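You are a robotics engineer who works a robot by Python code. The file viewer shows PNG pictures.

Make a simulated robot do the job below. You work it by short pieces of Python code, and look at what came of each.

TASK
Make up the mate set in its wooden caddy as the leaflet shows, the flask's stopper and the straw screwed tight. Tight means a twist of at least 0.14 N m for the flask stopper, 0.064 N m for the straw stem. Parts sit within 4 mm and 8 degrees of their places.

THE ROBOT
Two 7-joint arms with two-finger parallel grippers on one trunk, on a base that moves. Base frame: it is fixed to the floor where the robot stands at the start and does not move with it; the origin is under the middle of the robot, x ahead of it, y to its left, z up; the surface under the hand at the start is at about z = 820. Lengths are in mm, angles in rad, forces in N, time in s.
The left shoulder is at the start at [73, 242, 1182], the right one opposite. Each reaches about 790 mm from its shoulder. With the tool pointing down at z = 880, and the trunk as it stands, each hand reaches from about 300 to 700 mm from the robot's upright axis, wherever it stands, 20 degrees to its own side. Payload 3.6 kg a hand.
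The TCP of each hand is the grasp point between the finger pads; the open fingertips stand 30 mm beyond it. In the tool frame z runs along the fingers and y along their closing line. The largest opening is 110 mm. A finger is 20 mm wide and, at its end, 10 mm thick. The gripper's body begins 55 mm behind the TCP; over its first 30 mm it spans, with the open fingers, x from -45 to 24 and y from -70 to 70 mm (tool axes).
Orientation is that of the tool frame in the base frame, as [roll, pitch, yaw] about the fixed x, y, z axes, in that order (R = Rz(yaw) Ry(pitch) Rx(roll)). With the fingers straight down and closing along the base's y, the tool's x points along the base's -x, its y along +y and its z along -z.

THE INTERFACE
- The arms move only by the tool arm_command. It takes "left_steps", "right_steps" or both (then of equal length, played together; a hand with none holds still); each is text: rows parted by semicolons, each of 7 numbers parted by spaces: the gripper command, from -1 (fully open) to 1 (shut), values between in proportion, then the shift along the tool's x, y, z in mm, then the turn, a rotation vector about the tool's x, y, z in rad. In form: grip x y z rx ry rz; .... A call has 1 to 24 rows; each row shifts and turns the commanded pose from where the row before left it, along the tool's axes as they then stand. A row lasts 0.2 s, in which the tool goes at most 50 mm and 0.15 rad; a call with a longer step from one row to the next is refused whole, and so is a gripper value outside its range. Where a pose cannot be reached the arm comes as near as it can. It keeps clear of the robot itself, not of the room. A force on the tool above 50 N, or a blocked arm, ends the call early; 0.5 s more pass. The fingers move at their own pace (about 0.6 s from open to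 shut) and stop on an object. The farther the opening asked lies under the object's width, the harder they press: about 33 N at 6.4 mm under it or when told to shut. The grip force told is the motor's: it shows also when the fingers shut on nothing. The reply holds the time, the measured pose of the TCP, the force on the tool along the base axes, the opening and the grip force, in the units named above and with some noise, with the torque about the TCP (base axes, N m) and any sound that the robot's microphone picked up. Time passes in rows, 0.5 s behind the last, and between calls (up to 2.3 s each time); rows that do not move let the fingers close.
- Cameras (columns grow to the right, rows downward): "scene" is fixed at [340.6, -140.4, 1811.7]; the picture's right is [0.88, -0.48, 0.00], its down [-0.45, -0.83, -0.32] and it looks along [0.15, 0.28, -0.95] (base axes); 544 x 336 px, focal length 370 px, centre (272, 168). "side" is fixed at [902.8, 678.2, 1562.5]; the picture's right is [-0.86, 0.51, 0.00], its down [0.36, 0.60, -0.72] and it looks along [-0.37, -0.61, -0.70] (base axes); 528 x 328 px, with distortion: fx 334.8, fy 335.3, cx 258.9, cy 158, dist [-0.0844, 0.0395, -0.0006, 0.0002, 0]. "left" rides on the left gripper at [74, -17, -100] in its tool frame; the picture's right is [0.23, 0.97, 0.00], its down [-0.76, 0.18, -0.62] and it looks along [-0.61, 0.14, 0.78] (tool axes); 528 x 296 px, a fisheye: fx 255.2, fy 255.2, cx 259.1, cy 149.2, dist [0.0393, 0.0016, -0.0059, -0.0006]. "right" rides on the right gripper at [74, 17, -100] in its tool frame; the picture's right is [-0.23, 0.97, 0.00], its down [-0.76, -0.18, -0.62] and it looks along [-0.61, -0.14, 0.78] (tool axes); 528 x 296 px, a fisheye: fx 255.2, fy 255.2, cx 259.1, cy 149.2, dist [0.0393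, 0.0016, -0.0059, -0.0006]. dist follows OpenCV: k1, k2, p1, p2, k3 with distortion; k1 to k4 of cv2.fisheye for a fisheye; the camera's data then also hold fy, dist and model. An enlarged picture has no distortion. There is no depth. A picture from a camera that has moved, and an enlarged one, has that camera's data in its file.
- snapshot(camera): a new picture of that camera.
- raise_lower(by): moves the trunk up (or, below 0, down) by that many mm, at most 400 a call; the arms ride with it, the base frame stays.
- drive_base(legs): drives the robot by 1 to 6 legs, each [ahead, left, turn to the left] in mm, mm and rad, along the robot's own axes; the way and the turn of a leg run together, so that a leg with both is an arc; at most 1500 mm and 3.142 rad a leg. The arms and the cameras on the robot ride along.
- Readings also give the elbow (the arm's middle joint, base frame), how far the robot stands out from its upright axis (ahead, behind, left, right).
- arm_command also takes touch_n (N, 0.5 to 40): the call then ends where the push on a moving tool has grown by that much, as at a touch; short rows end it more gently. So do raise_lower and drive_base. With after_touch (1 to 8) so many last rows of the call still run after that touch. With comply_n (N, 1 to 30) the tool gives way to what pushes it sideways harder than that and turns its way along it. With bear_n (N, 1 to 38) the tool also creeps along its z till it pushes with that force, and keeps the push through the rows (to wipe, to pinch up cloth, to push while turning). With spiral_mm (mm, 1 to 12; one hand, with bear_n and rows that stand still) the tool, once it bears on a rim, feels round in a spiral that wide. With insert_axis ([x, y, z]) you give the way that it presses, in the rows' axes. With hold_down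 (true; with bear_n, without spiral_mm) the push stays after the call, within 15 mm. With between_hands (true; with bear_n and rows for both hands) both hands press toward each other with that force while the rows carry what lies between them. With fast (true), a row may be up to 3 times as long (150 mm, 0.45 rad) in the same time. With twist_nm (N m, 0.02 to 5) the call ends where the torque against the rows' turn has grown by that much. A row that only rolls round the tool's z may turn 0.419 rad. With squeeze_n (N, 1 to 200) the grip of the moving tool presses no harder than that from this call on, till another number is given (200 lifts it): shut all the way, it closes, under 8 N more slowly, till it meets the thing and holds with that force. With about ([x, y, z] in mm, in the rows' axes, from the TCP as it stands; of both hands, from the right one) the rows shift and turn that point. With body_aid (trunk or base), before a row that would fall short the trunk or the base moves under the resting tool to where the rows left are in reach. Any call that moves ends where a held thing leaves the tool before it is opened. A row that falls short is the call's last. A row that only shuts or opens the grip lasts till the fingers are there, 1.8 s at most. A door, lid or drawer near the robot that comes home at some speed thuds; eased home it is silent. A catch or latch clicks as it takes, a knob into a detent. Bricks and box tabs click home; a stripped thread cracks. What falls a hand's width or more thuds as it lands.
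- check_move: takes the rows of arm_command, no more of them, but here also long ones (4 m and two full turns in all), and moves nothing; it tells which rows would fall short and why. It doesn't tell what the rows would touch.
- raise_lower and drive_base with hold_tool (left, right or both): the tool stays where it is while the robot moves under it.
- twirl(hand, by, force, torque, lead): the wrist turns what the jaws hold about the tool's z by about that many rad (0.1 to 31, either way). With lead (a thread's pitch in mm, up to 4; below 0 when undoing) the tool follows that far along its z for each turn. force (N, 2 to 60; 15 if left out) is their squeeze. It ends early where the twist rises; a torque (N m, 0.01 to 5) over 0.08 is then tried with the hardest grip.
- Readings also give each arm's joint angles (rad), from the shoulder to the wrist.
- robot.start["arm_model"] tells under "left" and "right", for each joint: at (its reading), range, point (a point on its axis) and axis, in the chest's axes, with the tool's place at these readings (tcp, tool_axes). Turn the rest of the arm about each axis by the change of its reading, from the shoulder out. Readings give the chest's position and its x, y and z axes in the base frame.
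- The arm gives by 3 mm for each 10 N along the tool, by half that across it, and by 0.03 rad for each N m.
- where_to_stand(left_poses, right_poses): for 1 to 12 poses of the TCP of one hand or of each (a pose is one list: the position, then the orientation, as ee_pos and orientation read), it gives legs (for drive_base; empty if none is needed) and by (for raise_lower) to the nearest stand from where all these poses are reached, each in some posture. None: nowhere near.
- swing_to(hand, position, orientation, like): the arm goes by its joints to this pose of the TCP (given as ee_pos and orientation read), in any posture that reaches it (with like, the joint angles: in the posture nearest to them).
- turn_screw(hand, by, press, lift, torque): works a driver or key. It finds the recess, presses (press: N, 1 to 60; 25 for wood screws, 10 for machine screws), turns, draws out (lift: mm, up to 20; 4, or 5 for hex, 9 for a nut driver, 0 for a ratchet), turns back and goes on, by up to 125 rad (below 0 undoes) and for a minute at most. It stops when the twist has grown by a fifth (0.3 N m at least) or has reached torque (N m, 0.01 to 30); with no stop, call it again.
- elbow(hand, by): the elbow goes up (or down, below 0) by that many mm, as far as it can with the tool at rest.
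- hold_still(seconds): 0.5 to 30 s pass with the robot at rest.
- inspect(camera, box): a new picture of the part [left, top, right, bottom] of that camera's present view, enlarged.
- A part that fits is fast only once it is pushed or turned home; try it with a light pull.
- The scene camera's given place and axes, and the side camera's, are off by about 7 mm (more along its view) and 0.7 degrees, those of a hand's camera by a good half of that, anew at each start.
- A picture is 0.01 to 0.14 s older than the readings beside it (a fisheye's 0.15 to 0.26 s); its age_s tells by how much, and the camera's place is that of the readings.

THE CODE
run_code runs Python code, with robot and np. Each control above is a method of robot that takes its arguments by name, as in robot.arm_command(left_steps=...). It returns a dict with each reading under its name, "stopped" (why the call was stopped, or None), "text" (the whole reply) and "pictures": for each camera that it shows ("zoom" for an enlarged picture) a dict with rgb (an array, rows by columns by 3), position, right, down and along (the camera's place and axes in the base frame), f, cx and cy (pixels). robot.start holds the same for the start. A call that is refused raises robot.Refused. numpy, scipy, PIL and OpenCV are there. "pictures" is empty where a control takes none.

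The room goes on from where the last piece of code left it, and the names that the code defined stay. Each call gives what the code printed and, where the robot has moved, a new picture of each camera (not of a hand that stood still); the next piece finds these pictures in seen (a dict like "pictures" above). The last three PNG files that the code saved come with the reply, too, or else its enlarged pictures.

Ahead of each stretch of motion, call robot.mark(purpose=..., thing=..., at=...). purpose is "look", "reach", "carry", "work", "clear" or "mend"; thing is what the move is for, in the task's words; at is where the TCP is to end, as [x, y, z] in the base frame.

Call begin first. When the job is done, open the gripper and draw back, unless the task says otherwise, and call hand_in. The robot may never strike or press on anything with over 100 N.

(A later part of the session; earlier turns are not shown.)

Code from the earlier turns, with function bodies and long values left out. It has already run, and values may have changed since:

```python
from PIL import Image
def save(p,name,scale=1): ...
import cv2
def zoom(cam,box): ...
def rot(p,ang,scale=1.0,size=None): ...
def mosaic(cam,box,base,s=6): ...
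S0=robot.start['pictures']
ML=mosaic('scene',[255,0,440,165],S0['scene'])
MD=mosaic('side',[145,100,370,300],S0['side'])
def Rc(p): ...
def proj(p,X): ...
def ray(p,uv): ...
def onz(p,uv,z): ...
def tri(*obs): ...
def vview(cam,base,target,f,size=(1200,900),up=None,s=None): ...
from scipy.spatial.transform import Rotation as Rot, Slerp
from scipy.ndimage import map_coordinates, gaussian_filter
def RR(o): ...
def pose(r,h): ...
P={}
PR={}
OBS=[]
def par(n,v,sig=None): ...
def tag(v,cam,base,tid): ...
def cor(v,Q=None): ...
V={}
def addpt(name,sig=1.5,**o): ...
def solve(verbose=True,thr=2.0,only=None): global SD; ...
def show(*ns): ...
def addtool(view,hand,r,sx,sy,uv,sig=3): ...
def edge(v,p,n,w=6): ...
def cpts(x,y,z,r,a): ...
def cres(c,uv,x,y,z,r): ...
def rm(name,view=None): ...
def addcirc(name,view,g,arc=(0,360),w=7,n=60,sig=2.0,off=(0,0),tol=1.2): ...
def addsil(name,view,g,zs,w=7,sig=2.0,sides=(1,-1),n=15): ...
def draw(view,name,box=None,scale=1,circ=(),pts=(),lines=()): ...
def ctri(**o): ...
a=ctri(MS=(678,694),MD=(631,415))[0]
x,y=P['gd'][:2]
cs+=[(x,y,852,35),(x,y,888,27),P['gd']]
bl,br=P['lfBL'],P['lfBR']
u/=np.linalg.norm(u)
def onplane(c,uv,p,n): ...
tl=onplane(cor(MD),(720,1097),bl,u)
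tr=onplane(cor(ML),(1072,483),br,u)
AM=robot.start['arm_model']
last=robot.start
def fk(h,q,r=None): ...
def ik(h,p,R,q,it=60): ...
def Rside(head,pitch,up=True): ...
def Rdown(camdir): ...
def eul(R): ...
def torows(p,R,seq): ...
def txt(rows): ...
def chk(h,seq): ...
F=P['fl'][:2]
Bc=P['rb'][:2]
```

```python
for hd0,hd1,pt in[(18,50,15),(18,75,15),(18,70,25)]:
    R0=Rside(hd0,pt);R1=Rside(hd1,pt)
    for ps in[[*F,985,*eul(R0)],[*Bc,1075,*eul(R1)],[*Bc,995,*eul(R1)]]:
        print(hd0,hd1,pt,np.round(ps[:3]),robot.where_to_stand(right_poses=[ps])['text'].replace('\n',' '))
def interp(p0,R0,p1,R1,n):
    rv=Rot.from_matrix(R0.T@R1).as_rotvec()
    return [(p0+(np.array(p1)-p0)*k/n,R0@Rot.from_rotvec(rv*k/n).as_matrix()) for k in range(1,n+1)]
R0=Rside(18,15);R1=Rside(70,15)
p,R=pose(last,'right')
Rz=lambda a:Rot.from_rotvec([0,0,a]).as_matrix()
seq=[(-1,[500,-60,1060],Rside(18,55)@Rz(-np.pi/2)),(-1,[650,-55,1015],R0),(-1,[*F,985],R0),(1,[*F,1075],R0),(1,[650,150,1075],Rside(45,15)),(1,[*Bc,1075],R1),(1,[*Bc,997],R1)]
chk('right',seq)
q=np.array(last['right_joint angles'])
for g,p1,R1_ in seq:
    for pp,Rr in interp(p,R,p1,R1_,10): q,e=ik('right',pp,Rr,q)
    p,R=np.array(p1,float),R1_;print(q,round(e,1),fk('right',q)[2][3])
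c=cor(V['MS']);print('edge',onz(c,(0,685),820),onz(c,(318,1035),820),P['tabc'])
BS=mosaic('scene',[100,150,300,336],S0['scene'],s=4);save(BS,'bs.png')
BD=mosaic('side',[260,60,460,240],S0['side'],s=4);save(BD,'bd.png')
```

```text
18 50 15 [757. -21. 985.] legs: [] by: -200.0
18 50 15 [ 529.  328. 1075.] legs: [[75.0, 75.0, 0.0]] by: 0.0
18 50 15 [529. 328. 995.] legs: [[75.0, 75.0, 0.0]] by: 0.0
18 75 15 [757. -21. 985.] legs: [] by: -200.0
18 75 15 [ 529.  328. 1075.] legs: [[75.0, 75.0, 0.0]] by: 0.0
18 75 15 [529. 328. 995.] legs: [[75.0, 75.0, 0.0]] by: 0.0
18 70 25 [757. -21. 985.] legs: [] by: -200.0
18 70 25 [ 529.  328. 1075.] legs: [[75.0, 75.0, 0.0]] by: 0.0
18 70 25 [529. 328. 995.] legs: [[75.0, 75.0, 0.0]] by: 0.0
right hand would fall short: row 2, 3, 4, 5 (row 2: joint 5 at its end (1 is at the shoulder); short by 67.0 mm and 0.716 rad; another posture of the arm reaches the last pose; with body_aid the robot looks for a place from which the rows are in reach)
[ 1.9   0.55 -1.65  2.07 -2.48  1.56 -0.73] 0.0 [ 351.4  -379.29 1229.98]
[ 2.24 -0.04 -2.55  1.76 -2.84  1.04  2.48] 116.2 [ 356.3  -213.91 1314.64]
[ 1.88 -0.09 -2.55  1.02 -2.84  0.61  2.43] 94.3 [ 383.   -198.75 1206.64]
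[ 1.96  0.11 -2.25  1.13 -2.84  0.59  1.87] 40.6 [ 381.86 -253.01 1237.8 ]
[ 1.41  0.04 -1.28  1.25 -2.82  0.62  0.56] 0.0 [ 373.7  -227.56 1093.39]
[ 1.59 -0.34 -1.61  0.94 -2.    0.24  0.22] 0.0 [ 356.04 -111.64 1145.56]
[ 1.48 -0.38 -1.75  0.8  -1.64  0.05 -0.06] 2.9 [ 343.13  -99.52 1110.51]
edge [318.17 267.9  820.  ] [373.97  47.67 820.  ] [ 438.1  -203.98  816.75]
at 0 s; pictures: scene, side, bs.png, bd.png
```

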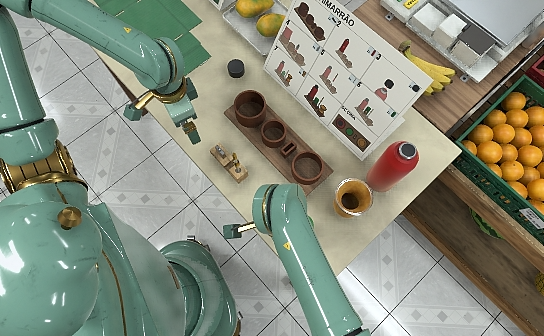

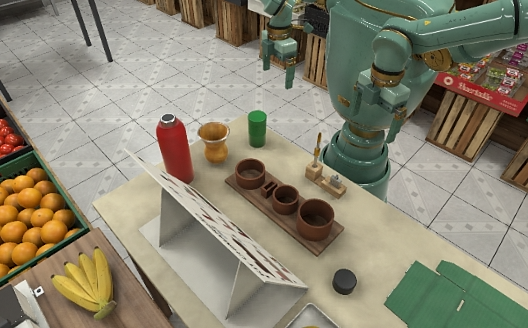

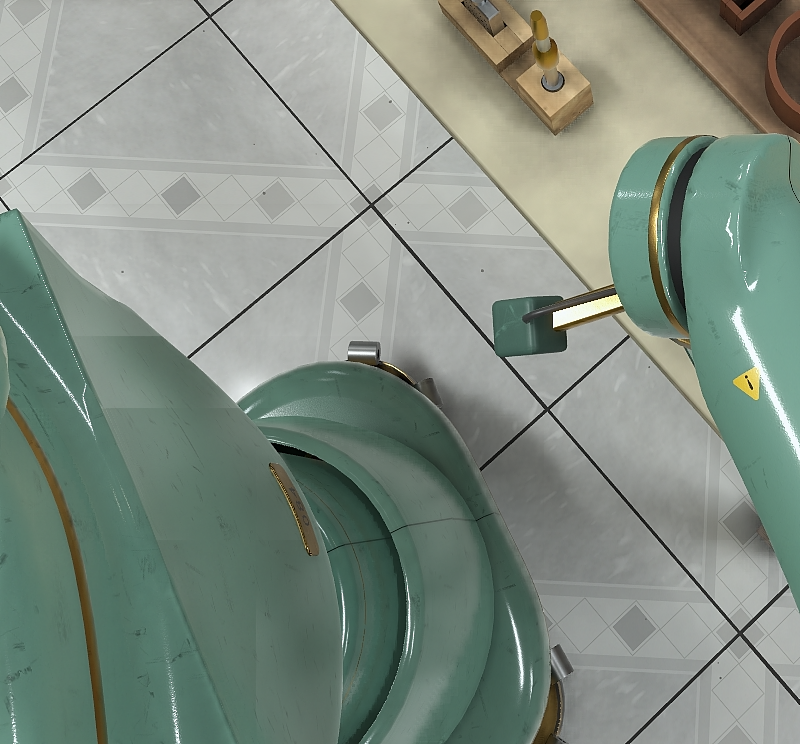

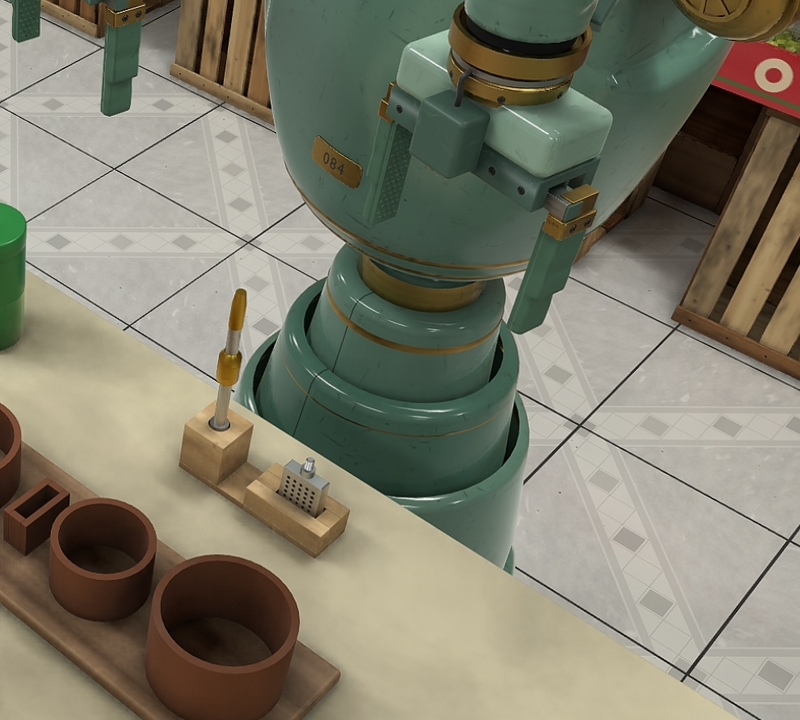

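```python
def hyp(bx,by,th):
    r=dict(robot.start);Z=Rz(np.radians(th));b=np.array([bx,by,0])
    r['chest position']=Z@np.array(r['chest position'])+b;r['chest axes']=np.array(r['chest axes'])@Z.T
    for h in('left','right'):
        p,R=pose(robot.start,h);r[h+'_ee_pos']=Z@p+b;r[h+'_orientation']=eul(Z@R)
    return r
def sim(h,seq,q=None,pr=True):
    p,R=pose(last,h);q=np.array(last[h+'_joint angles']) if q is None else q
    for g,p1,R1_ in seq:
        em=0
        for pp,Rr in interp(p,R,p1,R1_,12): q,e=ik(h,pp,Rr,q);em=max(e,em)
        p,R=np.array(p1,float),R1_
        if pr: print(p.round(),q,round(em,1),fk(h,q)[2][3].round())
    return q
for b in[(50,100,14),(65,110,14)]:
    last=hyp(*b);print(b)
    R0=Rside(60,18);R1=Rside(98,18);d0=np.array([.5,.866,0])
    sim('right',[(-1,[560,-80,1060],Rdown(110)),(-1,np.r_[F,990]-100*d0,R0),(-1,[*F,965],R0),(1,[*F,1060],R0),(1,[640,100,1060],Rside(75,18)),(1,[*Bc,1060],R1),(1,[*Bc,977],R1),(1,[545,230,1020],R1),(1,[481,-40,1000],Rdown(150)),(1,[481,-40,925],Rdown(150)),(1,[553,231,940],Rdown(254))])
    print('L');sim('left',[(-1,[560,486,950],Rdown(190)),(1,[560,486,855],Rdown(190)),(1,[*Bc,1100],Rdown(190)),(1,[396,253,1050],Rdown(104)),(1,[396,253,890],Rdown(104)),(1,[566,172,1050],Rdown(194)),(1,[566,172,897],Rdown(194))])
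last=robot.start
```

```text
(50, 100, 14)
[ 560.  -80. 1060.] [ 2.13  1.05 -1.86  1.94 -1.97  1.9  -1.42] 0.0 [ 406. -325. 1247.]
[ 707. -108.  990.] [ 1.22  1.25 -1.35  1.5  -0.46  0.62 -1.73] 0.0 [ 359. -369. 1129.]
[757. -21. 965.] [ 1.29  0.96 -1.41  1.29 -0.51  0.53 -1.65] 0.0 [ 418. -304. 1102.]
[ 757.  -21. 1060.] [ 1.59  1.04 -1.58  1.41 -0.64  0.52 -1.34] 0.1 [ 418. -320. 1158.]
[ 640.  100. 1060.] [ 1.68  0.99 -1.72  1.79 -0.7   0.33 -1.16] 0.0 [ 429. -307. 1170.]
[ 529.  328. 1060.] [ 1.68  0.38 -1.71  1.58 -0.72  0.34 -1.13] 0.0 [ 493. -130. 1165.]
[529. 328. 977.] [ 1.45  0.35 -1.66  1.48 -0.76  0.36 -1.31] 0.1 [ 482. -125. 1099.]
[ 545.  230. 1020.] [ 1.52  0.66 -1.63  1.71 -0.75  0.48 -1.34] 0.0 [ 472. -217. 1128.]
[ 481.  -40. 1000.] [ 2.41  0.89 -2.35  2.25 -1.75  1.36 -1.6 ] 0.0 [ 408. -297. 1301.]
[481. -40. 925.] [ 2.19  0.86 -2.39  2.23 -1.93  1.21 -1.46] 0.1 [ 433. -284. 1263.]
[553. 231. 940.] [ 1.95  0.03 -2.1   1.32 -1.57  1.34 -2.98] 88.6 [ 475.  -27. 1239.]
L
[560. 486. 950.] [-1.13  2.55  0.95  1.29  2.34 -1.41  0.93] 30.7 [ 283.  567. 1244.]
[560. 486. 855.] [-1.13  2.55  0.74  1.23  2.34 -1.08  0.78] 104.5 [ 281.  570. 1239.]
[ 529.  328. 1100.] [-1.13  2.55  1.51  1.53  2.49 -2.    1.68] 86.6 [ 283.  562. 1259.]
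[ 396.  253. 1050.] [-1.13  2.55  1.48  2.1   2.36 -1.78  0.6 ] 66.7 [ 283.  562. 1258.]
[396. 253. 890.] [-1.13  2.55  1.04  2.1   1.82 -1.26  0.5 ] 110.1 [ 283.  566. 1246.]
[ 566.  172. 1050.] [-1.13  2.55  1.43  1.49  2.36 -1.76  1.91] 247.9 [ 283.  562. 1257.]
[566. 172. 897.] [-1.13  2.55  1.16  1.55  2.07 -1.32  1.79] 287.7 [ 283.  564. 1249.]
(65, 110, 14)
[ 560.  -80. 1060.] [ 2.15  1.1  -1.86  2.01 -1.98  1.91 -1.41] 0.0 [ 410. -327. 1244.]
[ 707. -108.  990.] [ 1.28  1.31 -1.45  1.55 -0.36  0.61 -1.8 ] 0.1 [ 362. -369. 1139.]
[757. -21. 965.] [ 1.32  1.02 -1.49  1.37 -0.39  0.49 -1.72] 0.1 [ 424. -309. 1112.]
[ 757.  -21. 1060.] [ 1.66  1.1  -1.68  1.49 -0.53  0.49 -1.4 ] 0.1 [ 421. -324. 1168.]
[ 640.  100. 1060.] [ 1.75  1.03 -1.81  1.87 -0.59  0.28 -1.24] 0.0 [ 435. -309. 1180.]
[ 529.  328. 1060.] [ 1.73  0.41 -1.79  1.67 -0.58  0.25 -1.19] 0.0 [ 508. -130. 1180.]
[529. 328. 977.] [ 1.49  0.39 -1.73  1.58 -0.64  0.28 -1.35] 0.1 [ 499. -126. 1110.]
[ 545.  230. 1020.] [ 1.57  0.7  -1.71  1.8  -0.64  0.41 -1.39] 0.0 [ 485. -219. 1140.]
[ 481.  -40. 1000.] [ 2.51  0.89 -2.46  2.32 -1.72  1.3  -1.57] 0.0 [ 411. -291. 1315.]
[481. -40. 925.] [ 2.27  0.86 -2.49  2.29 -1.93  1.15 -1.41] 0.1 [ 441. -278. 1276.]
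[553. 231. 940.] [ 1.98  0.06 -2.11  1.42 -1.57  1.31 -2.98] 74.1 [ 491.  -27. 1248.]
L
[560. 486. 950.] [-1.13  2.55  0.96  1.39  2.3  -1.39  1.  ] 11.6 [ 298.  577. 1244.]
[560. 486. 855.] [-1.13  2.55  0.74  1.32  2.28 -1.06  0.85] 87.1 [ 296.  580. 1239.]
[ 529.  328. 1100.] [-1.13  2.55  1.52  1.6   2.49 -2.    1.74] 70.0 [ 297.  572. 1259.]
[ 396.  253. 1050.] [-1.13  2.55  1.49  2.15  2.36 -1.77  0.66] 61.3 [ 298.  572. 1259.]
[396. 253. 890.] [-1.13  2.55  1.05  2.15  1.8  -1.27  0.58] 115.6 [ 298.  575. 1246.]
[ 566.  172. 1050.] [-1.13  2.55  1.44  1.54  2.35 -1.75  1.96] 244.5 [ 298.  572. 1257.]
[566. 172. 897.] [-1.13  2.55  1.17  1.6   2.05 -1.32  1.85] 285.0 [ 299.  574. 1249.]
at 0 s; pictures: none, as the robot has not moved
```

```python
def look(name,cam,target,f=None,size=(700,700),up=None,base=None,tid=None):
    if base is None: base=robot.snapshot(camera=cam)['pictures'][cam]
    if f is None: f=base['f']*6
    if up is None: up=[0,0,1.]
    v=vview(cam,base,target,f,size,up=np.array(up,float))
    V[name]=tag(v,cam,base,tid if tid is not None else TID);return v
TID=0
a=look('Lf0','left',[396,253,865],size=(400,400));b=look('Rf0','right',[405,200,915],size=(700,700));c=look('Df0','side',[405,205,900],size=(500,500));d=look('Ls0','left',[566,172,860],size=(400,400));e=look('Ss0','scene',[566,172,860],size=(200,200));f_=look('Sf0','scene',[396,253,865],size=(200,200))
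def tile(ims,name,h=800):
    ims=[i['rgb'] if isinstance(i,dict) else i for i in ims]
    Image.fromarray(np.hstack([cv2.resize(i,(int(i.shape[1]*h/i.shape[0]),h),interpolation=cv2.INTER_CUBIC) for i in ims])).save(name)
tile([a,d],'a.png');tile([b,c],'b.png',1000);tile([f_,e],'c.png')
```

```text
at 0 s; pictures: a.png, b.png, c.png
```

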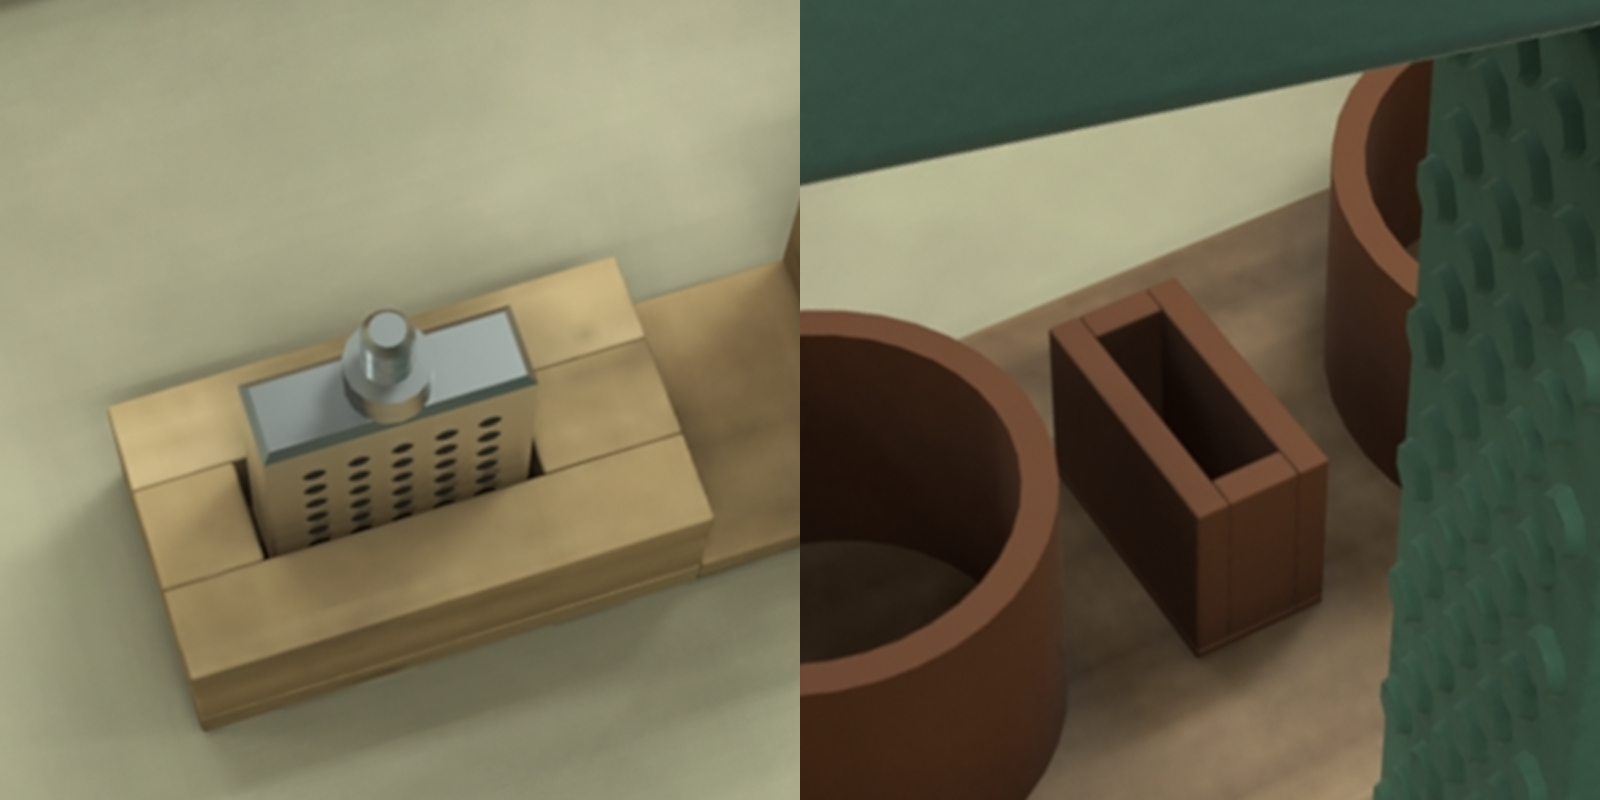

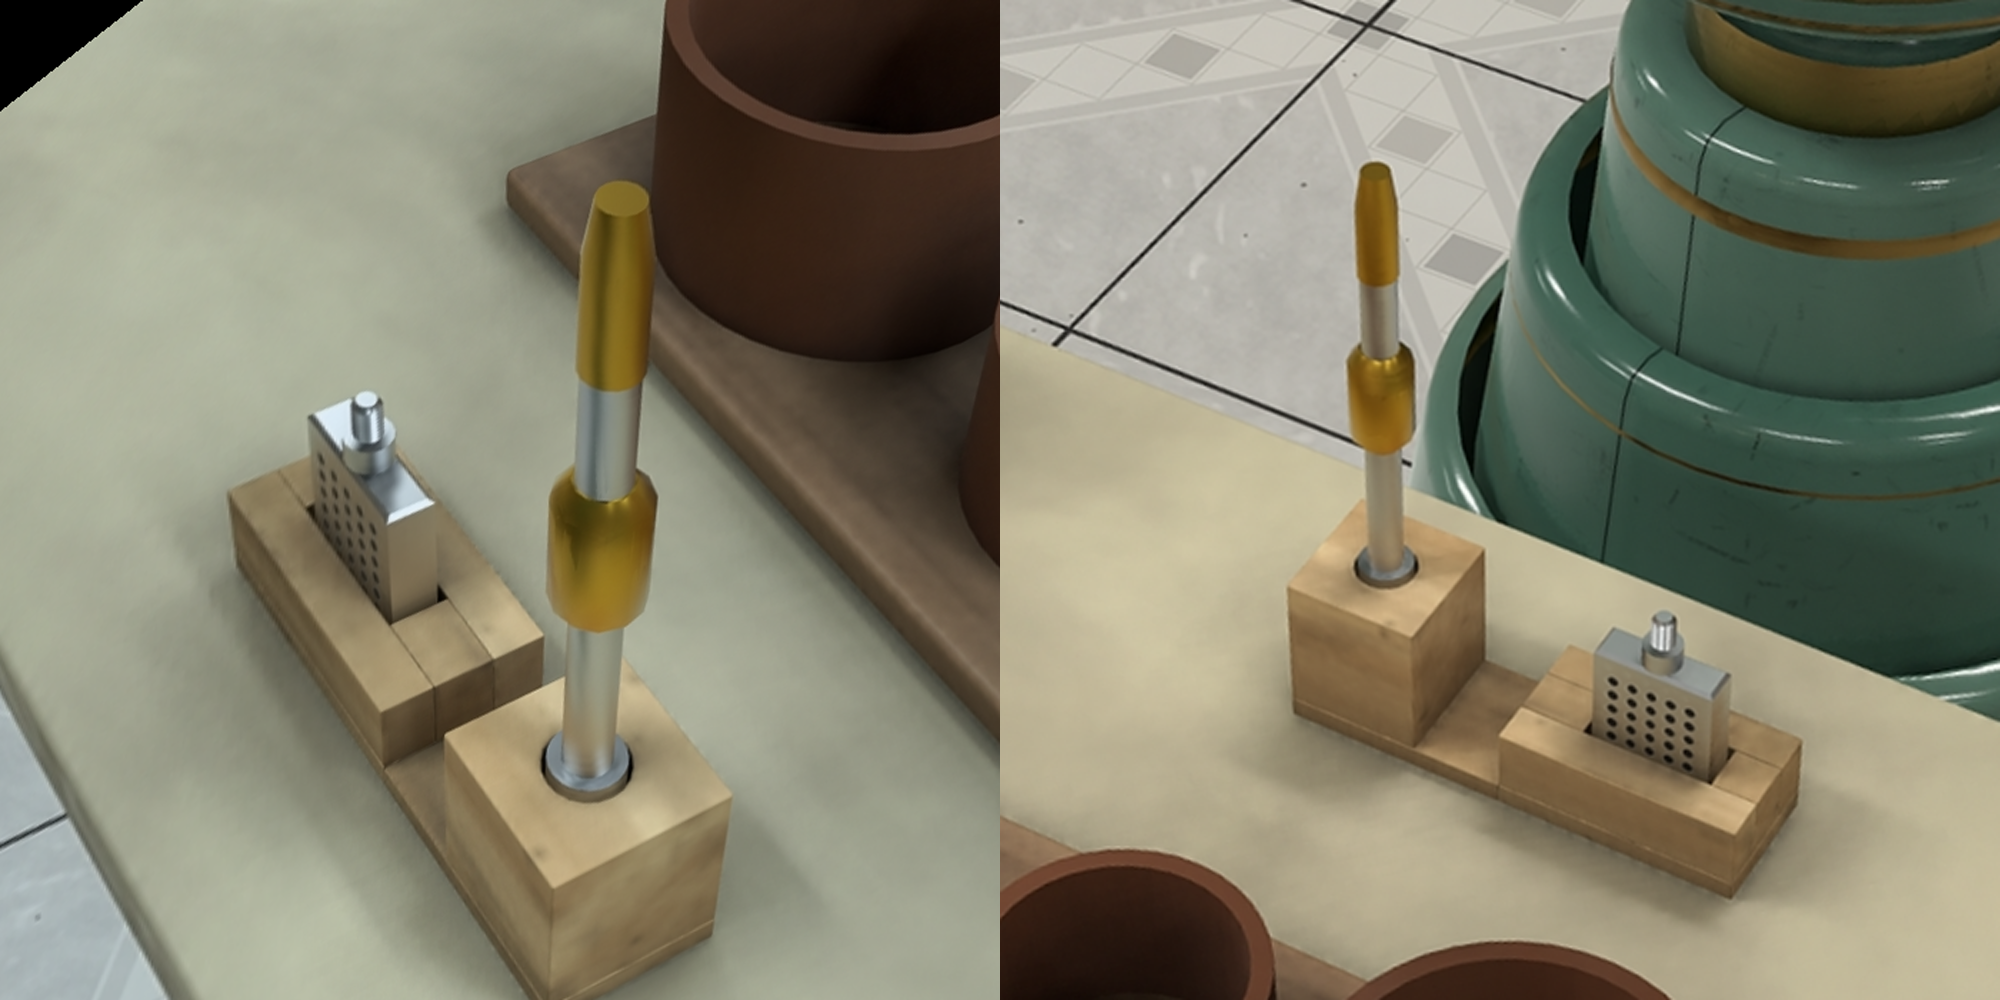

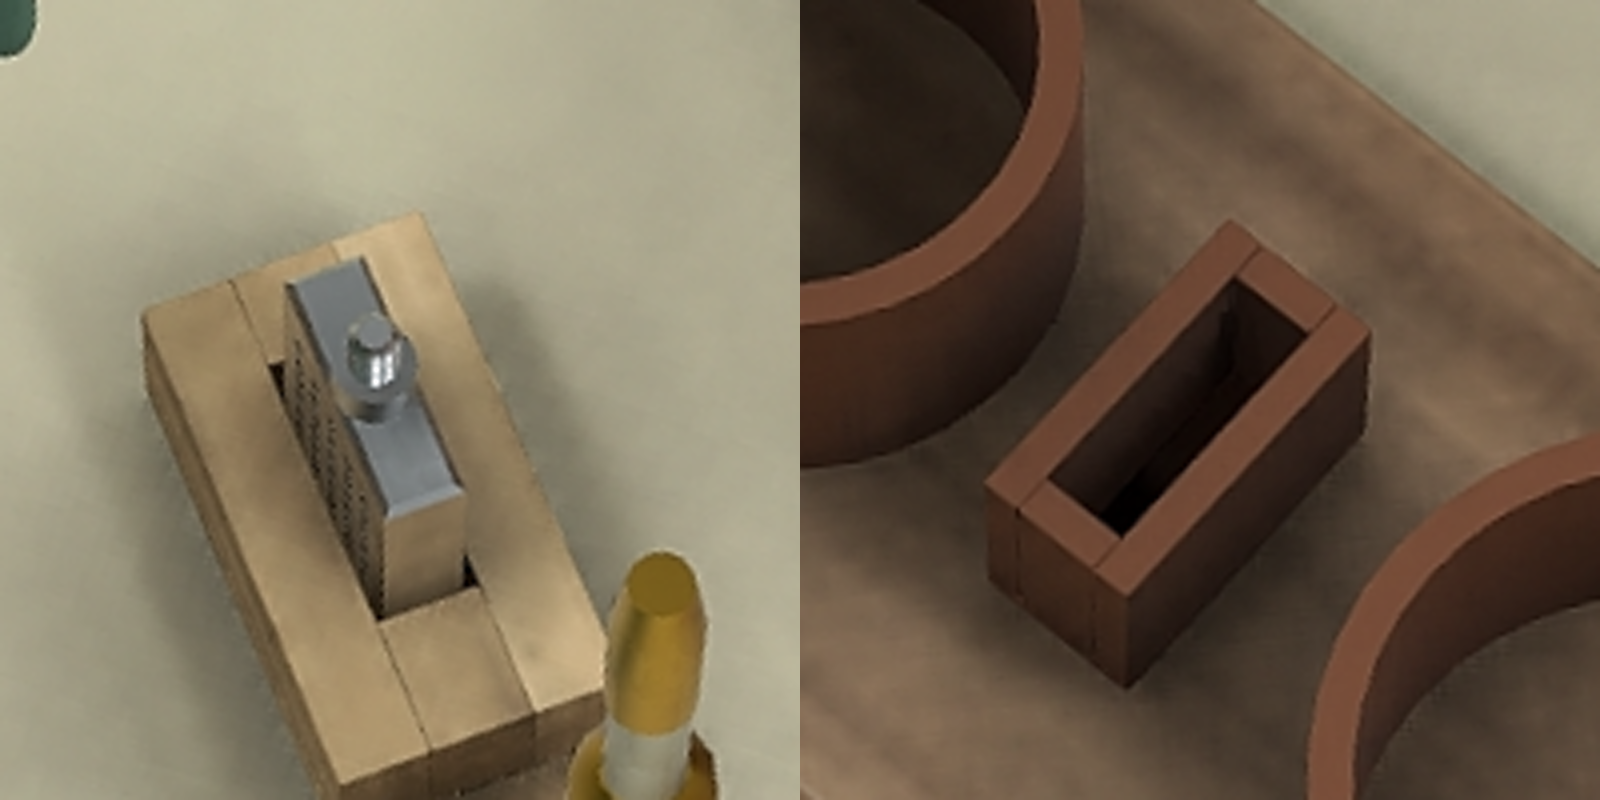

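```python
def s_(uv,k,x0=0): return ((uv[0]-x0)/k,uv[1]/k)
for n in['slFL','slFR','slNR','slNL','filtop','stemtop','fbFL','fbNL','fbNR','fbFR','sbNL','sbNR','sbFR','sbFL']: rm(n)
LS=lambda *u:s_(u,2,800);LF=lambda *u:s_(u,2);RF=lambda *u:s_(u,10/7);DF=lambda *u:s_(u,2,1000);SF=lambda *u:s_(u,4);SS=lambda *u:s_(u,4,800)
addpt('slFL',1,Ss0=SS(1230,218),Ls0=LS(1049,330),MD=(726,546),VR=(521,246))
addpt('slFR',1,Ss0=SS(1371,329),Ls0=LS(1175,278),MD=(696,523))
addpt('slNR',1,Ss0=SS(1126,595),Ls0=LS(1327,460),MD=(764,476))
addpt('slNL',1,Ss0=SS(985,484),Ls0=LS(1198,518),MD=(795,497),VR=(528,319))
addpt('filtop',1,Sf0=SF(373,332),Lf0=LF(387,329),Rf0=RF(366,400),Df0=DF(1664,617))
addpt('stemtop',1,Sf0=SF(661,583),Rf0=RF(621,199),Df0=DF(1375,171))
addpt('fbFL',1,Sf0=SF(420,210),Lf0=LF(108,409),Df0=DF(1736,835))
addpt('fbNL',1,Sf0=SF(142,315),Lf0=LF(193,679),Df0=DF(1803,741),Rf0=RF(228,493))
addpt('fbNR',1,Sf0=SF(340,786),Lf0=LF(712,517),Df0=DF(1570,646),Rf0=RF(380,712))
addpt('fbFR',1,Lf0=LF(612,257),Df0=DF(1499,736),Rf0=RF(543,636))
addpt('sbNL',1,MS=(205,719),VL=(668,634),Rf0=RF(444,736),Df0=DF(1485,548))
addpt('sbNR',1,MS=(261,775),VL=(769,612),Rf0=RF(553,888))
addpt('sbFR',1,MS=(318,728),Rf0=RF(732,796),Df0=DF(1287,587))
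addpt('sbFL',1,VL=(640,536),Df0=DF(1412,638))
solve();show('slFL','slFR','slNR','slNL','filtop','stemtop','fbFL','fbNL','fbNR','fbFR','sbNL','sbNR','sbFR','sbFL')
zs=np.mean([P[k][2] for k in('slFL','slFR','slNR','slNL')])
si=np.array([onz(cor(V['Ss0']),SS(*u),zs) for u in[(1236,276),(1309,334),(1120,540),(1047,479)]]);print('slot in',np.linalg.norm(si-np.roll(si,1,0),axis=1),si.mean(0))
si=np.array([onz(cor(V['Ls0']),LS(*u),zs) for u in[(1097,336),(1162,309),(1279,452),(1212,483)]]);print('slot in',np.linalg.norm(si-np.roll(si,1,0),axis=1),si.mean(0))
fc=np.array([ctri(Sf0=SF(364,256),Lf0=LF(239,386),Df0=DF(1712,700))[0],ctri(Sf0=SF(466,490),Lf0=LF(511,305),Rf0=RF(436,502))[0],ctri(Sf0=SF(386,520),Lf0=LF(537,383),Rf0=RF(387,522))[0],ctri(Sf0=SF(284,286),Lf0=LF(265,465),Rf0=RF(307,417))[0]])
print(fc,np.linalg.norm(fc-np.roll(fc,1,0),axis=1))
print('stem sleeve top',ctri(Rf0=RF(588,760),Df0=DF(1386,563)),'bulge',ctri(Rf0=RF(603,500),Df0=DF(1380,365)),ctri(Rf0=RF(598,580),Df0=DF(1382,420)))
print('dia',110*.7*np.linalg.norm(V['Rf0']['position']-[415,178,930])/V['Rf0']['f'],82*.7*np.linalg.norm(V['Rf0']['position']-[415,178,867])/V['Rf0']['f'],34*.7*np.linalg.norm(V['Rf0']['position']-P['filtop'])/V['Rf0']['f'])
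def brief(r,hs=('left','right')):
    print('t',r['t'],'stopped:',r['stopped'])
    for h in hs: print(' ',h,r[h+'_ee_pos'],r[h+'_orientation'],'F',r[h+'_wrist_force'],'M',r[h+'_moment'],'w',r[h+'_width'],'g',r[h+'_grasp_force'],'\n   q',r[h+'_joint angles'],'el',r[h+'_elbow'])
    for k in r:
        if k not in robot.start: print('  ',k,r[k])
robot.mark(purpose='reach',thing='flask',at=[460,165,1073])
last=robot.drive_base(legs=[[68,95,0.25]]);print(last['text'])
```

```text
cost 52.0 n 1488
  bad slFL MD [2.23 3.24] 2.8
  bad sbNR MS [-4.56 -0.1 ] 3.2
  bad sbFR MS [-1.76 -2.8 ] 2.3
slFL [586.28 186.73 863.42] +- [1.91 1.68 2.23]
slFR [590.86 166.16 863.49] +- [1.9  1.69 2.23]
slNR [548.72 156.25 863.21] +- [1.88 1.65 2.23]
slNL [543.7  176.53 863.37] +- [1.87 1.65 2.22]
filtop [396.45 252.19 886.25] +- [1.82 1.58 2.16]
stemtop [414.95 177.56 990.2 ] +- [1.77 1.56 2.08]
fbFL [406.44 285.31 843.01] +- [1.86 1.62 2.25]
fbNL [372.12 276.74 842.58] +- [1.85 1.61 2.23]
fbNR [387.48 214.32 842.95] +- [1.84 1.59 2.22]
fbFR [421.99 222.79 842.93] +- [1.84 1.6  2.22]
sbNL [393.39 190.67 864.64] +- [1.82 1.58 2.2 ]
sbNR [402.22 156.44 864.01] +- [1.83 1.59 2.22]
sbFR [436.42 164.28 864.73] +- [1.83 1.61 2.23]
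sbFL [427.51 198.58 864.37] +- [1.85 1.61 2.26]
slot in [33.49 11.16 33.69 11.3 ] [567.21 171.34 863.37]
slot in [33.93 11.17 33.69 11.32] [567.29 171.53 863.37]
[[397.4 268.6 870.5]
 [405.1 237.8 870.6]
 [395.4 235.7 870.6]
 [387.8 266.3 870.4]] [ 9.87 31.75  9.92 31.53]
stem sleeve top (array([415. , 177.5, 866.4]), [0.1, 0.1]) bulge (array([415.2, 177.8, 932.1]), [0.2, 0.2]) (array([415. , 177.5, 914.2]), [0.0, 0.0])
dia 16.43880756305511 14.110022344520862 6.277577920824664
t: 1.8
left_ee_pos: [320.6, 461.2, 1083.9]
left_orientation: [-3.14, 0.0, -2.893]
left_wrist_force: [-0.3, 0.1, -0.2]
left_moment: [0.0, 0.0, -0.01]
left_width: 109.9
left_grasp_force: 0.0
left_joint angles: [-0.131, 2.262, 0.407, 2.335, 2.496, -1.372, 1.283]
left_elbow: [89.8, 598.1, 1375.0]
right_ee_pos: [460.9, 163.3, 1072.8]
right_orientation: [3.141, -0.002, -2.893]
right_wrist_force: [0.0, -0.6, 0.2]
right_moment: [-0.03, 0.0, -0.02]
right_width: 109.9
right_grasp_force: 0.1
right_joint angles: [2.089, 0.363, -1.716, 1.892, -1.785, 1.754, -2.199]
right_elbow: [479.6, -124.2, 1287.6]
trunk travel left (down, up): [-298.0, 465.0]
robot x, y, heading: [51.7, 102.1, 0.254]
stands out: [469.0, 304.0, 552.0, 383.0]
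chest position: [105.4, 117.1, 1185.4]
chest axes: [[0.9581, 0.2441, -0.1497], [-0.247, 0.969, -0.0007], [0.1449, 0.0377, 0.9887]]
at 2 s; pictures: scene, right, left, side
```

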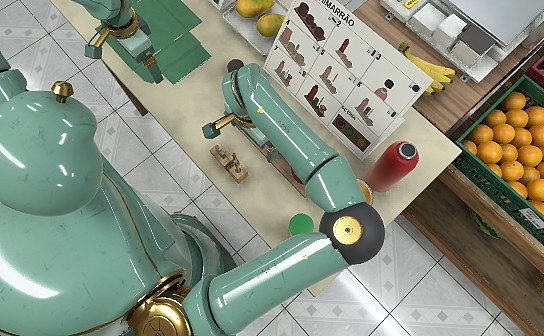

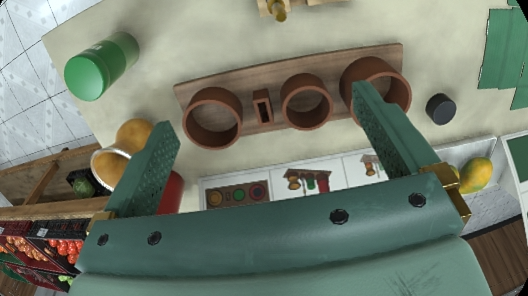

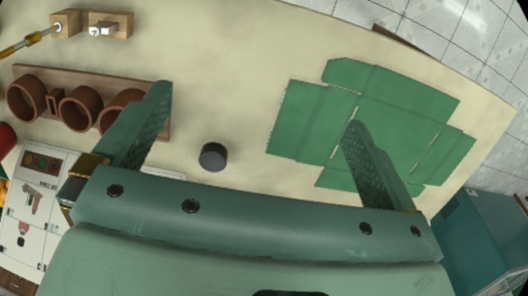

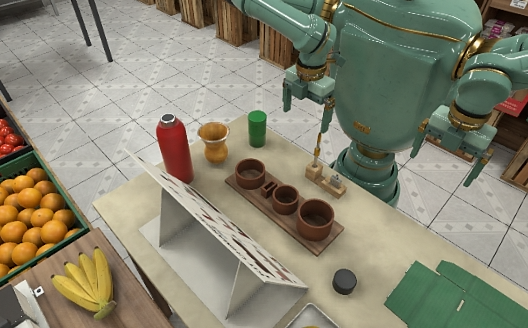

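```python
TID=1
rm('sbNR','MS');rm('slFL','MD');rm('sbFR','MS')
look('R1','right',[555,190,870],f=900,size=(1100,500),up=[1,0,.3]);look('L1','left',[550,320,860],f=900,size=(1300,700),up=[1,0,.3])
def rings(vw,ns=('rb','rm','rg'),w=6,**k):
    for n in ns:
        addcirc(n+'o',vw,lambda Q,n=n:Q[n][[0,1,2,3]],w=w,**k)
        addcirc(n+'i',vw,lambda Q,n=n:Q[n][[0,1,2,4]],w=w,**k)
rings('R1',('rm','rg'));rings('L1',('rm','rg'),w=5)
addsil('sts','L1',lambda Q:Q['st'][[0,1,3]],(824,841),w=6,n=8)
solve();CAMS=[k for k in P if k[:3]=='cam'];show('rb','rm','rg','fl','tin','st',*CAMS,*[k for k in P if k[:2]=='n_'])
draw('R1','a.png',circ=[P[n][:4] for n in('rb','rm','rg')]);draw('L1','b.png',circ=[P[n][:4] for n in('rb','rm','rg','st')])
for i in range(3):
    s=robot.snapshot(camera='right');print(s['pictures']['right']['position'],s['pictures']['right']['along'].tolist(),s.keys())
```

```text
rmo R1 60 [551.9 230.9 876.2  34.9]
rmi R1 60 [551.9 230.9 876.2  29.8]
rgo R1 59 [584.7  98.4 872.7  42.9]
rgi R1 60 [584.7  98.4 872.7  37.9]
rmo L1 58 [553.5 231.9 876.2  35.1]
rmi L1 60 [553.7 231.9 876.2  29.8]
rgo L1 57 [586.5  98.8 872.7  43.1]
rgi L1 60 [586.6  98.7 872.7  37.8]
sts L1 1 8 3.0 | sts L1 -1 8 3.2 | 
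cost 37.4 n 1972
rb [528.48 327.78 891.24  45.04  39.94] +- [1.66 1.54 2.11 0.08 0.09]
rm [552.29 230.81 876.17  35.12  29.95] +- [1.69 1.55 2.13 0.09 0.08]
rg [584.94  97.92 872.87  43.07  37.96] +- [1.76 1.61 2.16 0.11 0.1 ]
fl [ 756.62  -20.71 1045.38   38.75   15.87] +- [2.   1.85 2.05 0.14 0.09]
tin [480.27 -40.24 930.    27.5   28.07] +- [    1.79     1.57 10000.   10000.       0.16]
st [559.22 486.05 848.    25.43] +- [    1.82     1.71 10000.       0.14]
cam_scene [-0.98 -2.09 -5.61 -1.05  4.3  -3.98] +- [2.18 2.04 2.3  1.72 1.91 2.28]
cam_side [ 0.3   2.66 -2.44  2.15  1.2  -0.62] +- [2.32 2.39 2.27 1.9  1.9  1.93]
cam_left [-1.63 -0.06 -4.3  -0.43  0.15 -1.2 ] +- [1.36 1.51 2.01 2.1  2.02 2.06]
cam_right [ 0.07 -2.03  0.41 -5.19 -2.95 -0.69] +- [1.42 1.49 2.06 2.02 2.04 2.09]
n_left_0 [ 0.06  0.14  0.02 -0.41  0.63 -0.41] +- [0.37 0.37 0.37 1.27 1.21 1.25]
n_right_0 [ 0.05 -0.22  0.02  0.42 -0.24 -0.5 ] +- [0.37 0.37 0.36 1.27 1.26 1.23]
n_right_1 [-0.05  0.16 -0.01 -0.89 -0.02  0.44] +- [0.37 0.37 0.36 1.29 1.29 1.25]
n_left_1 [-0.11 -0.14 -0.06  0.37 -0.62  0.3 ] +- [0.37 0.37 0.37 1.29 1.21 1.25]
[ 385.5  163.  1174.1] [0.6211, 0.0121, -0.7837] dict_keys(['stopped', 'text', 'taken', 'pictures'])
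[ 385.5  163.  1174.1] [0.6211, 0.0121, -0.7837] dict_keys(['stopped', 'text', 'taken', 'pictures'])
[ 385.5  163.  1174.1] [0.6211, 0.0121, -0.7837] dict_keys(['stopped', 'text', 'taken', 'pictures'])
at 2 s; pictures: a.png, b.png
```

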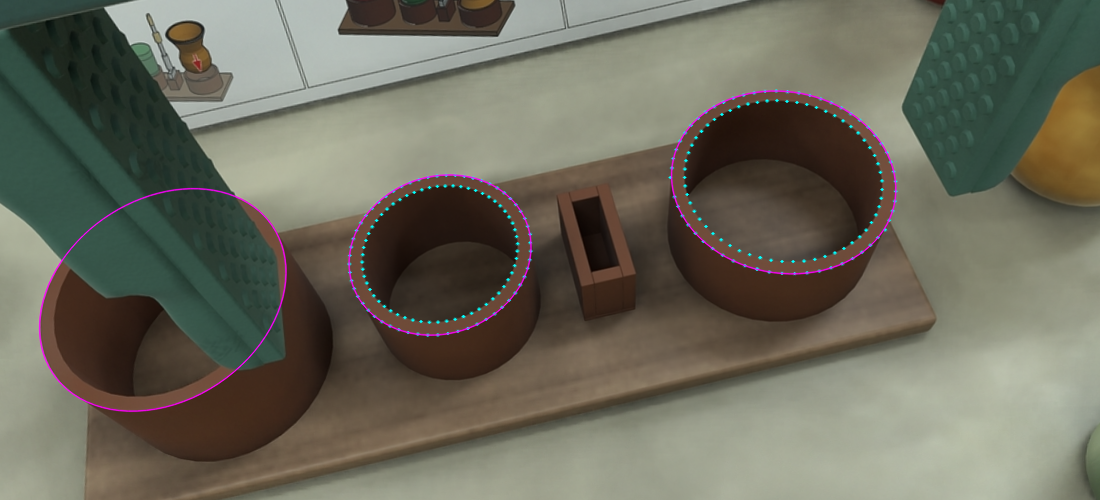

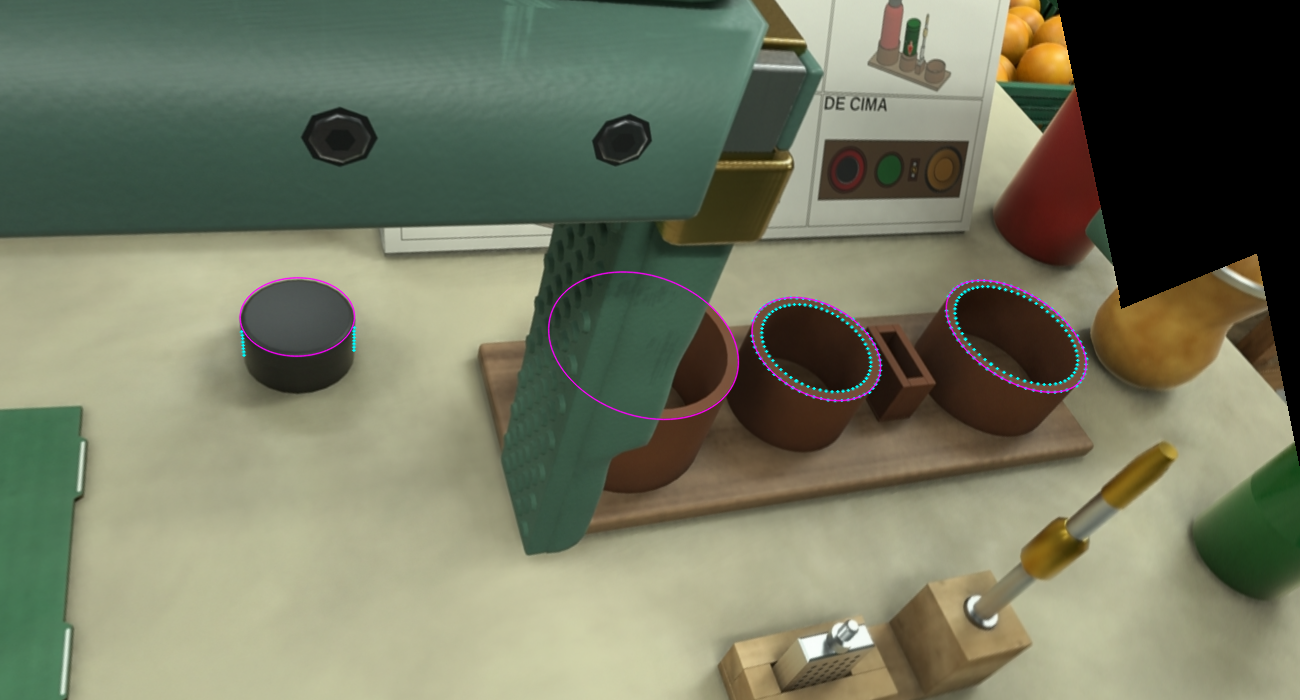

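```python
from scipy.interpolate import CubicSpline, PchipInterpolator
from scipy.spatial.transform import RotationSpline
GR={'left':-1,'right':-1}
def gw(w): return float(np.clip(1-2*w/110.,-1,1))
def path(h,wps,step=42,rstep=0.14,n=None,start=None,ease=True):
    """wps: (grip,pos,R); smooth curve through them"""
    p0,R0=start or pose(last,h);W=[(GR[h],p0,R0)]+[(g,np.array(p,float),R) for g,p,R in wps]
    d=[max(np.linalg.norm(b[1]-a[1])/step,Rot.from_matrix(a[2].T@b[2]).magnitude()/rstep,1e-3) for a,b in zip(W,W[1:])]
    s=np.r_[0,np.cumsum(d)];ps=PchipInterpolator(s,[w[1] for w in W]);rs=Slerp(s,Rot.from_matrix([w[2] for w in W]))
    u=np.linspace(0,s[-1],400);pp=ps(u);rr=rs(u)
    c=np.r_[0,np.cumsum(np.maximum(np.linalg.norm(np.diff(pp,axis=0),axis=1)/step,(rr[:-1].inv()*rr[1:]).magnitude()/rstep)+1e-9)]
    if n is None: n=int(np.ceil(c[-1]+(1 if ease else 0)))
    w=np.ones(n)
    if ease and n>2: w[0]=w[-1]=.5
    uu=np.minimum(np.interp(np.cumsum(w)/w.sum()*c[-1],c,u),s[-1])
    return [(float(np.interp(x,s,[w[0] for w in W])),ps(x),rs(x).as_matrix()) for x in uu]
def boxpts(x,y,z,d=8):
    g=[np.linspace(a,b,max(2,int(abs(b-a)/d)+1)) for a,b in(x,y,z)];return np.stack(np.meshgrid(*g),-1).reshape(-1,3)
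def handpts(h,w):
    s=-1 if h=='left' else 1;a=np.linspace(0,2*np.pi,24);hw=w/2
    parts={'finger':np.vstack([boxpts((-10,10),(k*hw,k*(hw+10)),(5,30)) for k in(1,-1)]+[boxpts((-11,11),(k*hw,k*(hw+16)),(-70,5)) for k in(1,-1)]),
      'body':np.vstack([boxpts((-24,24),(-60,60),(-112,-55)),boxpts((-45,-24),(-20,20),(-108,-60))]),
      'cam':np.vstack([boxpts((64,102),(s*2,s*38),(-130,-90)),boxpts((30,80),(s*3,s*25),(-142,-115))]),
      'wrist':np.vstack([cpts(0,0,z,r,a) for z,r in[(-115,38),(-135,38),(-160,50),(-190,58),(-220,50)]])}
    return parts
OB={'flask':(*P['fl'][:2],1046,39),'gourd':(629,-41,932,47),'tin':(*P['tin'][:2],931,29),'stem':(415,177.6,992,8.5),'sblock':(415,177.6,865,25),'filter':(396.4,252.2,887,17),'stopper':(*P['st'][:2],848,25.5),'rb':P['rb'][:4],'rm':P['rm'][:4],'rg':P['rg'][:4]}
def dist_ob(X,skip=()):
    out={}
    for k,(x,y,z,r) in OB.items():
        if k in skip: continue
        a=np.hypot(X[:,0]-x,X[:,1]-y)-r;b=X[:,2]-z
        out[k]=np.where((a>0)&(b>0),np.hypot(a,b),np.maximum(a,b)).min()
    e1=bl-br;e2=tr-br;A=np.stack([e1,e2],1);co=np.clip(np.linalg.lstsq(A,(X-br).T,rcond=None)[0],0,1)
    out['leaflet']=np.linalg.norm(X-br-(A@co).T,axis=1).min();out['table']=X[:,2].min()-819
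    return out
def clear(h,seq,skip=(),w=None,lim=35,held=None):
    q=np.array(last[h+'_joint angles']);best={};p,R=pose(last,h)
    for i,(g,p1,R1) in enumerate(seq):
        for pp,Rr in interp(p,R,p1,R1,3):
            q,e=ik(h,pp,Rr,q);J=fk(h,q)[2]
            parts={k:(v@Rr.T+pp,0) for k,v in handpts(h,w or (1-g)*55).items()}
            parts['forearm']=(np.linspace(J[3],J[5],15),55)
            if held is not None: parts['held']=(held@Rr.T+pp,0)
            for k,(X,rad) in parts.items():
                for o,d in dist_ob(X,skip).items():
                    if d-rad<best.get((k,o),(lim,))[0]: best[(k,o)]=(round(float(d-rad),1),i)
        p,R=p1,R1
    print(h,len(seq),'rows; near:',best,'q',q,round(e,1))
CMD={}
def go(left=None,right=None,start={},**kw):
    global last,TID
    S={h:s for h,s in(('left',left),('right',right)) if s}
    a={h+'_steps':txt(torows(*(start.get(h) or pose(last,h)),s)) for h,s in S.items()}
    last=robot.arm_command(**a,**kw);TID+=1
    for h,s in S.items():
        GR[h]=s[-1][0];CMD[h]=(np.array(s[-1][1],float),s[-1][2]);p,R=pose(last,h);print(h,'err',p-s[-1][1],Rot.from_matrix(R@s[-1][2].T).as_rotvec()*1000)
    brief(last,list(S));return last
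F=P['fl'][:2].copy();RF0=Rside(60,18);d0=np.array([.5,.866,0])
GF=np.r_[F,965]-4*d0
sq=path('right',[(-1,[600,-85,1045],Rside(105,52)),(-1,GF-85*d0+[0,0,22],RF0)])
clear('right',sq+path('right',[(-1,GF,RF0)],start=sq[-1][1:]));chk('right',sq)
chk('right',sq[2::3]+[sq[-1],(-1,GF,RF0),(1,GF+[0,0,100],RF0),(1,[640,100,1065],Rside(78,18)),(1,[*Bc,1060],Rside(100,18)),(1,[*Bc,977],Rside(100,18))])
```

```text
right 24 rows; near: {('finger', 'flask'): (16.0, 22), ('finger', 'gourd'): (30.4, 22), ('body', 'flask'): (10.1, 23), ('body', 'gourd'): (27.2, 23), ('cam', 'flask'): (31.8, 23)} q [ 1.3   1.   -1.45  1.32 -0.44  0.52 -1.7 ] 0.0
every row is in reach
every row is in reach
at 2 s; pictures: scene, side
```

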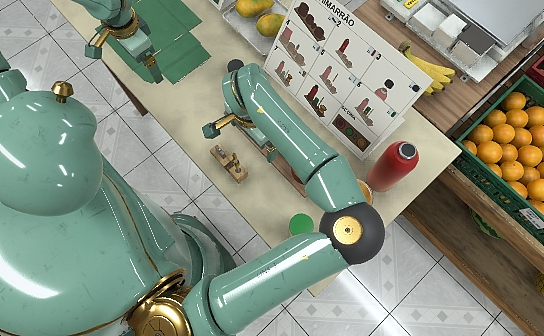

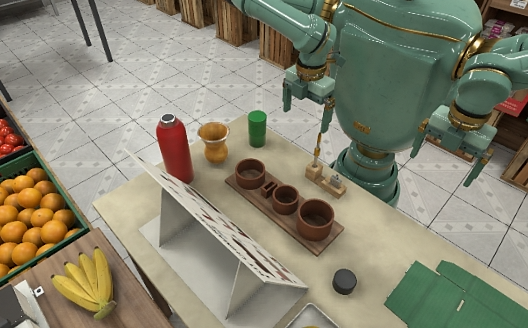

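```python
robot.mark(purpose='reach',thing='flask',at=GF.tolist())
go(right=sq)
b=last['pictures']['right']
look('R2','right',[*F,980],f=450,size=(1100,900),base=b)
look('R2c','right',[555,200,880],f=1200,size=(900,700),base=b)
x,y=F
draw('R2','a.png',circ=[(x,y,z,P['fl'][3]) for z in(822,950,1000)]+[(x,y,P['fl'][2],15.9)]);draw('R2c','b.png',circ=[P[n][:4] for n in('rb','rm','rg','st')])
```

```text
right err [1.28 1.48 1.4 ] [-2.75 -1.49 -4.37]
t 6.9 stopped: None
  right [713.4, -96.3, 988.4] [3.133, -1.255, 1.051] F [-1.4, -0.6, 0.4] M [0.04, -0.02, -0.02] w 109.9 g 0.0 
   q [1.267, 1.251, -1.41, 1.508, -0.424, 0.59, -1.737] el [365.2, -361.6, 1132.0]
   right joints allow a turn about the tool's z of [5.411, -1.571]
Traceback (most recent call last):
  File "code16", line 4, in <module>
    b=last['pictures']['right']
      ~~~~~~~~~~~~~~~~^^^^^^^^^
KeyError: 'right'
at 7 s; pictures: scene, right, side
```

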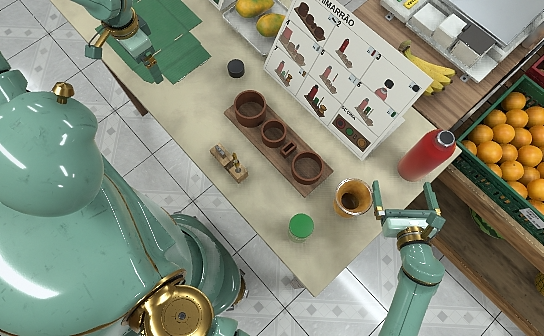

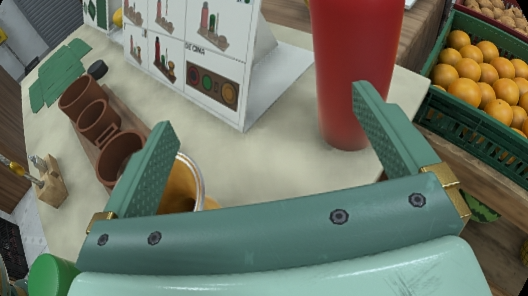

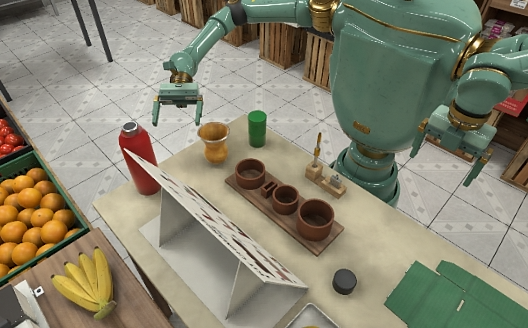

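```python
print(last['text'])
look('S2','scene',[835,-40,950],size=(700,700));look('D2','side',[835,-40,950],size=(700,700))
look('R2','right',[835,-40,950],f=600,size=(700,700))
look('R2c','right',[555,200,880],f=1200,size=(900,700))
tile([V['S2'],V['D2'],V['R2']],'a.png',700)
draw('R2c','b.png',circ=[P[n][:4] for n in('rb','rm','rg','st')])
print([ (p.round().tolist()) for g,p,R in sq])
```

```text
t: 6.9
left_ee_pos: [321.3, 459.0, 1083.5]
left_orientation: [3.141, 0.0, -2.893]
left_wrist_force: [-0.1, -0.4, -0.2]
left_moment: [0.01, 0.05, -0.03]
left_width: 109.9
left_grasp_force: 0.0
left_joint angles: [-0.127, 2.262, 0.407, 2.335, 2.499, -1.375, 1.283]
left_elbow: [89.0, 603.2, 1373.0]
right_ee_pos: [713.4, -96.3, 988.4]
right_orientation: [3.133, -1.255, 1.051]
right_wrist_force: [-1.4, -0.6, 0.4]
right_moment: [0.04, -0.02, -0.02]
right_width: 109.9
right_grasp_force: 0.0
right_joint angles: [1.267, 1.251, -1.41, 1.508, -0.424, 0.59, -1.737]
right_elbow: [365.2, -361.6, 1132.0]
right joints allow a turn about the tool's z of: [5.411, -1.571]
trunk travel left (down, up): [-298.0, 465.0]
robot x, y, heading: [51.6, 101.8, 0.254]
stands out: [658.0, 304.0, 551.0, 589.0]
chest position: [105.5, 117.0, 1184.6]
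chest axes: [[0.9581, 0.2438, -0.1501], [-0.2466, 0.9691, 0.0001], [0.1455, 0.0369, 0.9887]]
[[465.0, 147.0, 1073.0], [475.0, 116.0, 1072.0], [485.0, 86.0, 1071.0], [495.0, 57.0, 1070.0], [506.0, 31.0, 1068.0], [518.0, 6.0, 1066.0], [529.0, -16.0, 1063.0], [542.0, -36.0, 1060.0], [554.0, -52.0, 1057.0], [567.0, -66.0, 1054.0], [580.0, -76.0, 1051.0], [593.0, -83.0, 1047.0], [607.0, -87.0, 1043.0], [622.0, -89.0, 1037.0], [637.0, -92.0, 1030.0], [653.0, -94.0, 1022.0], [669.0, -96.0, 1012.0], [686.0, -97.0, 1003.0], [703.0, -98.0, 992.0], [712.0, -98.0, 987.0]]
at 7 s; pictures: b.png
```

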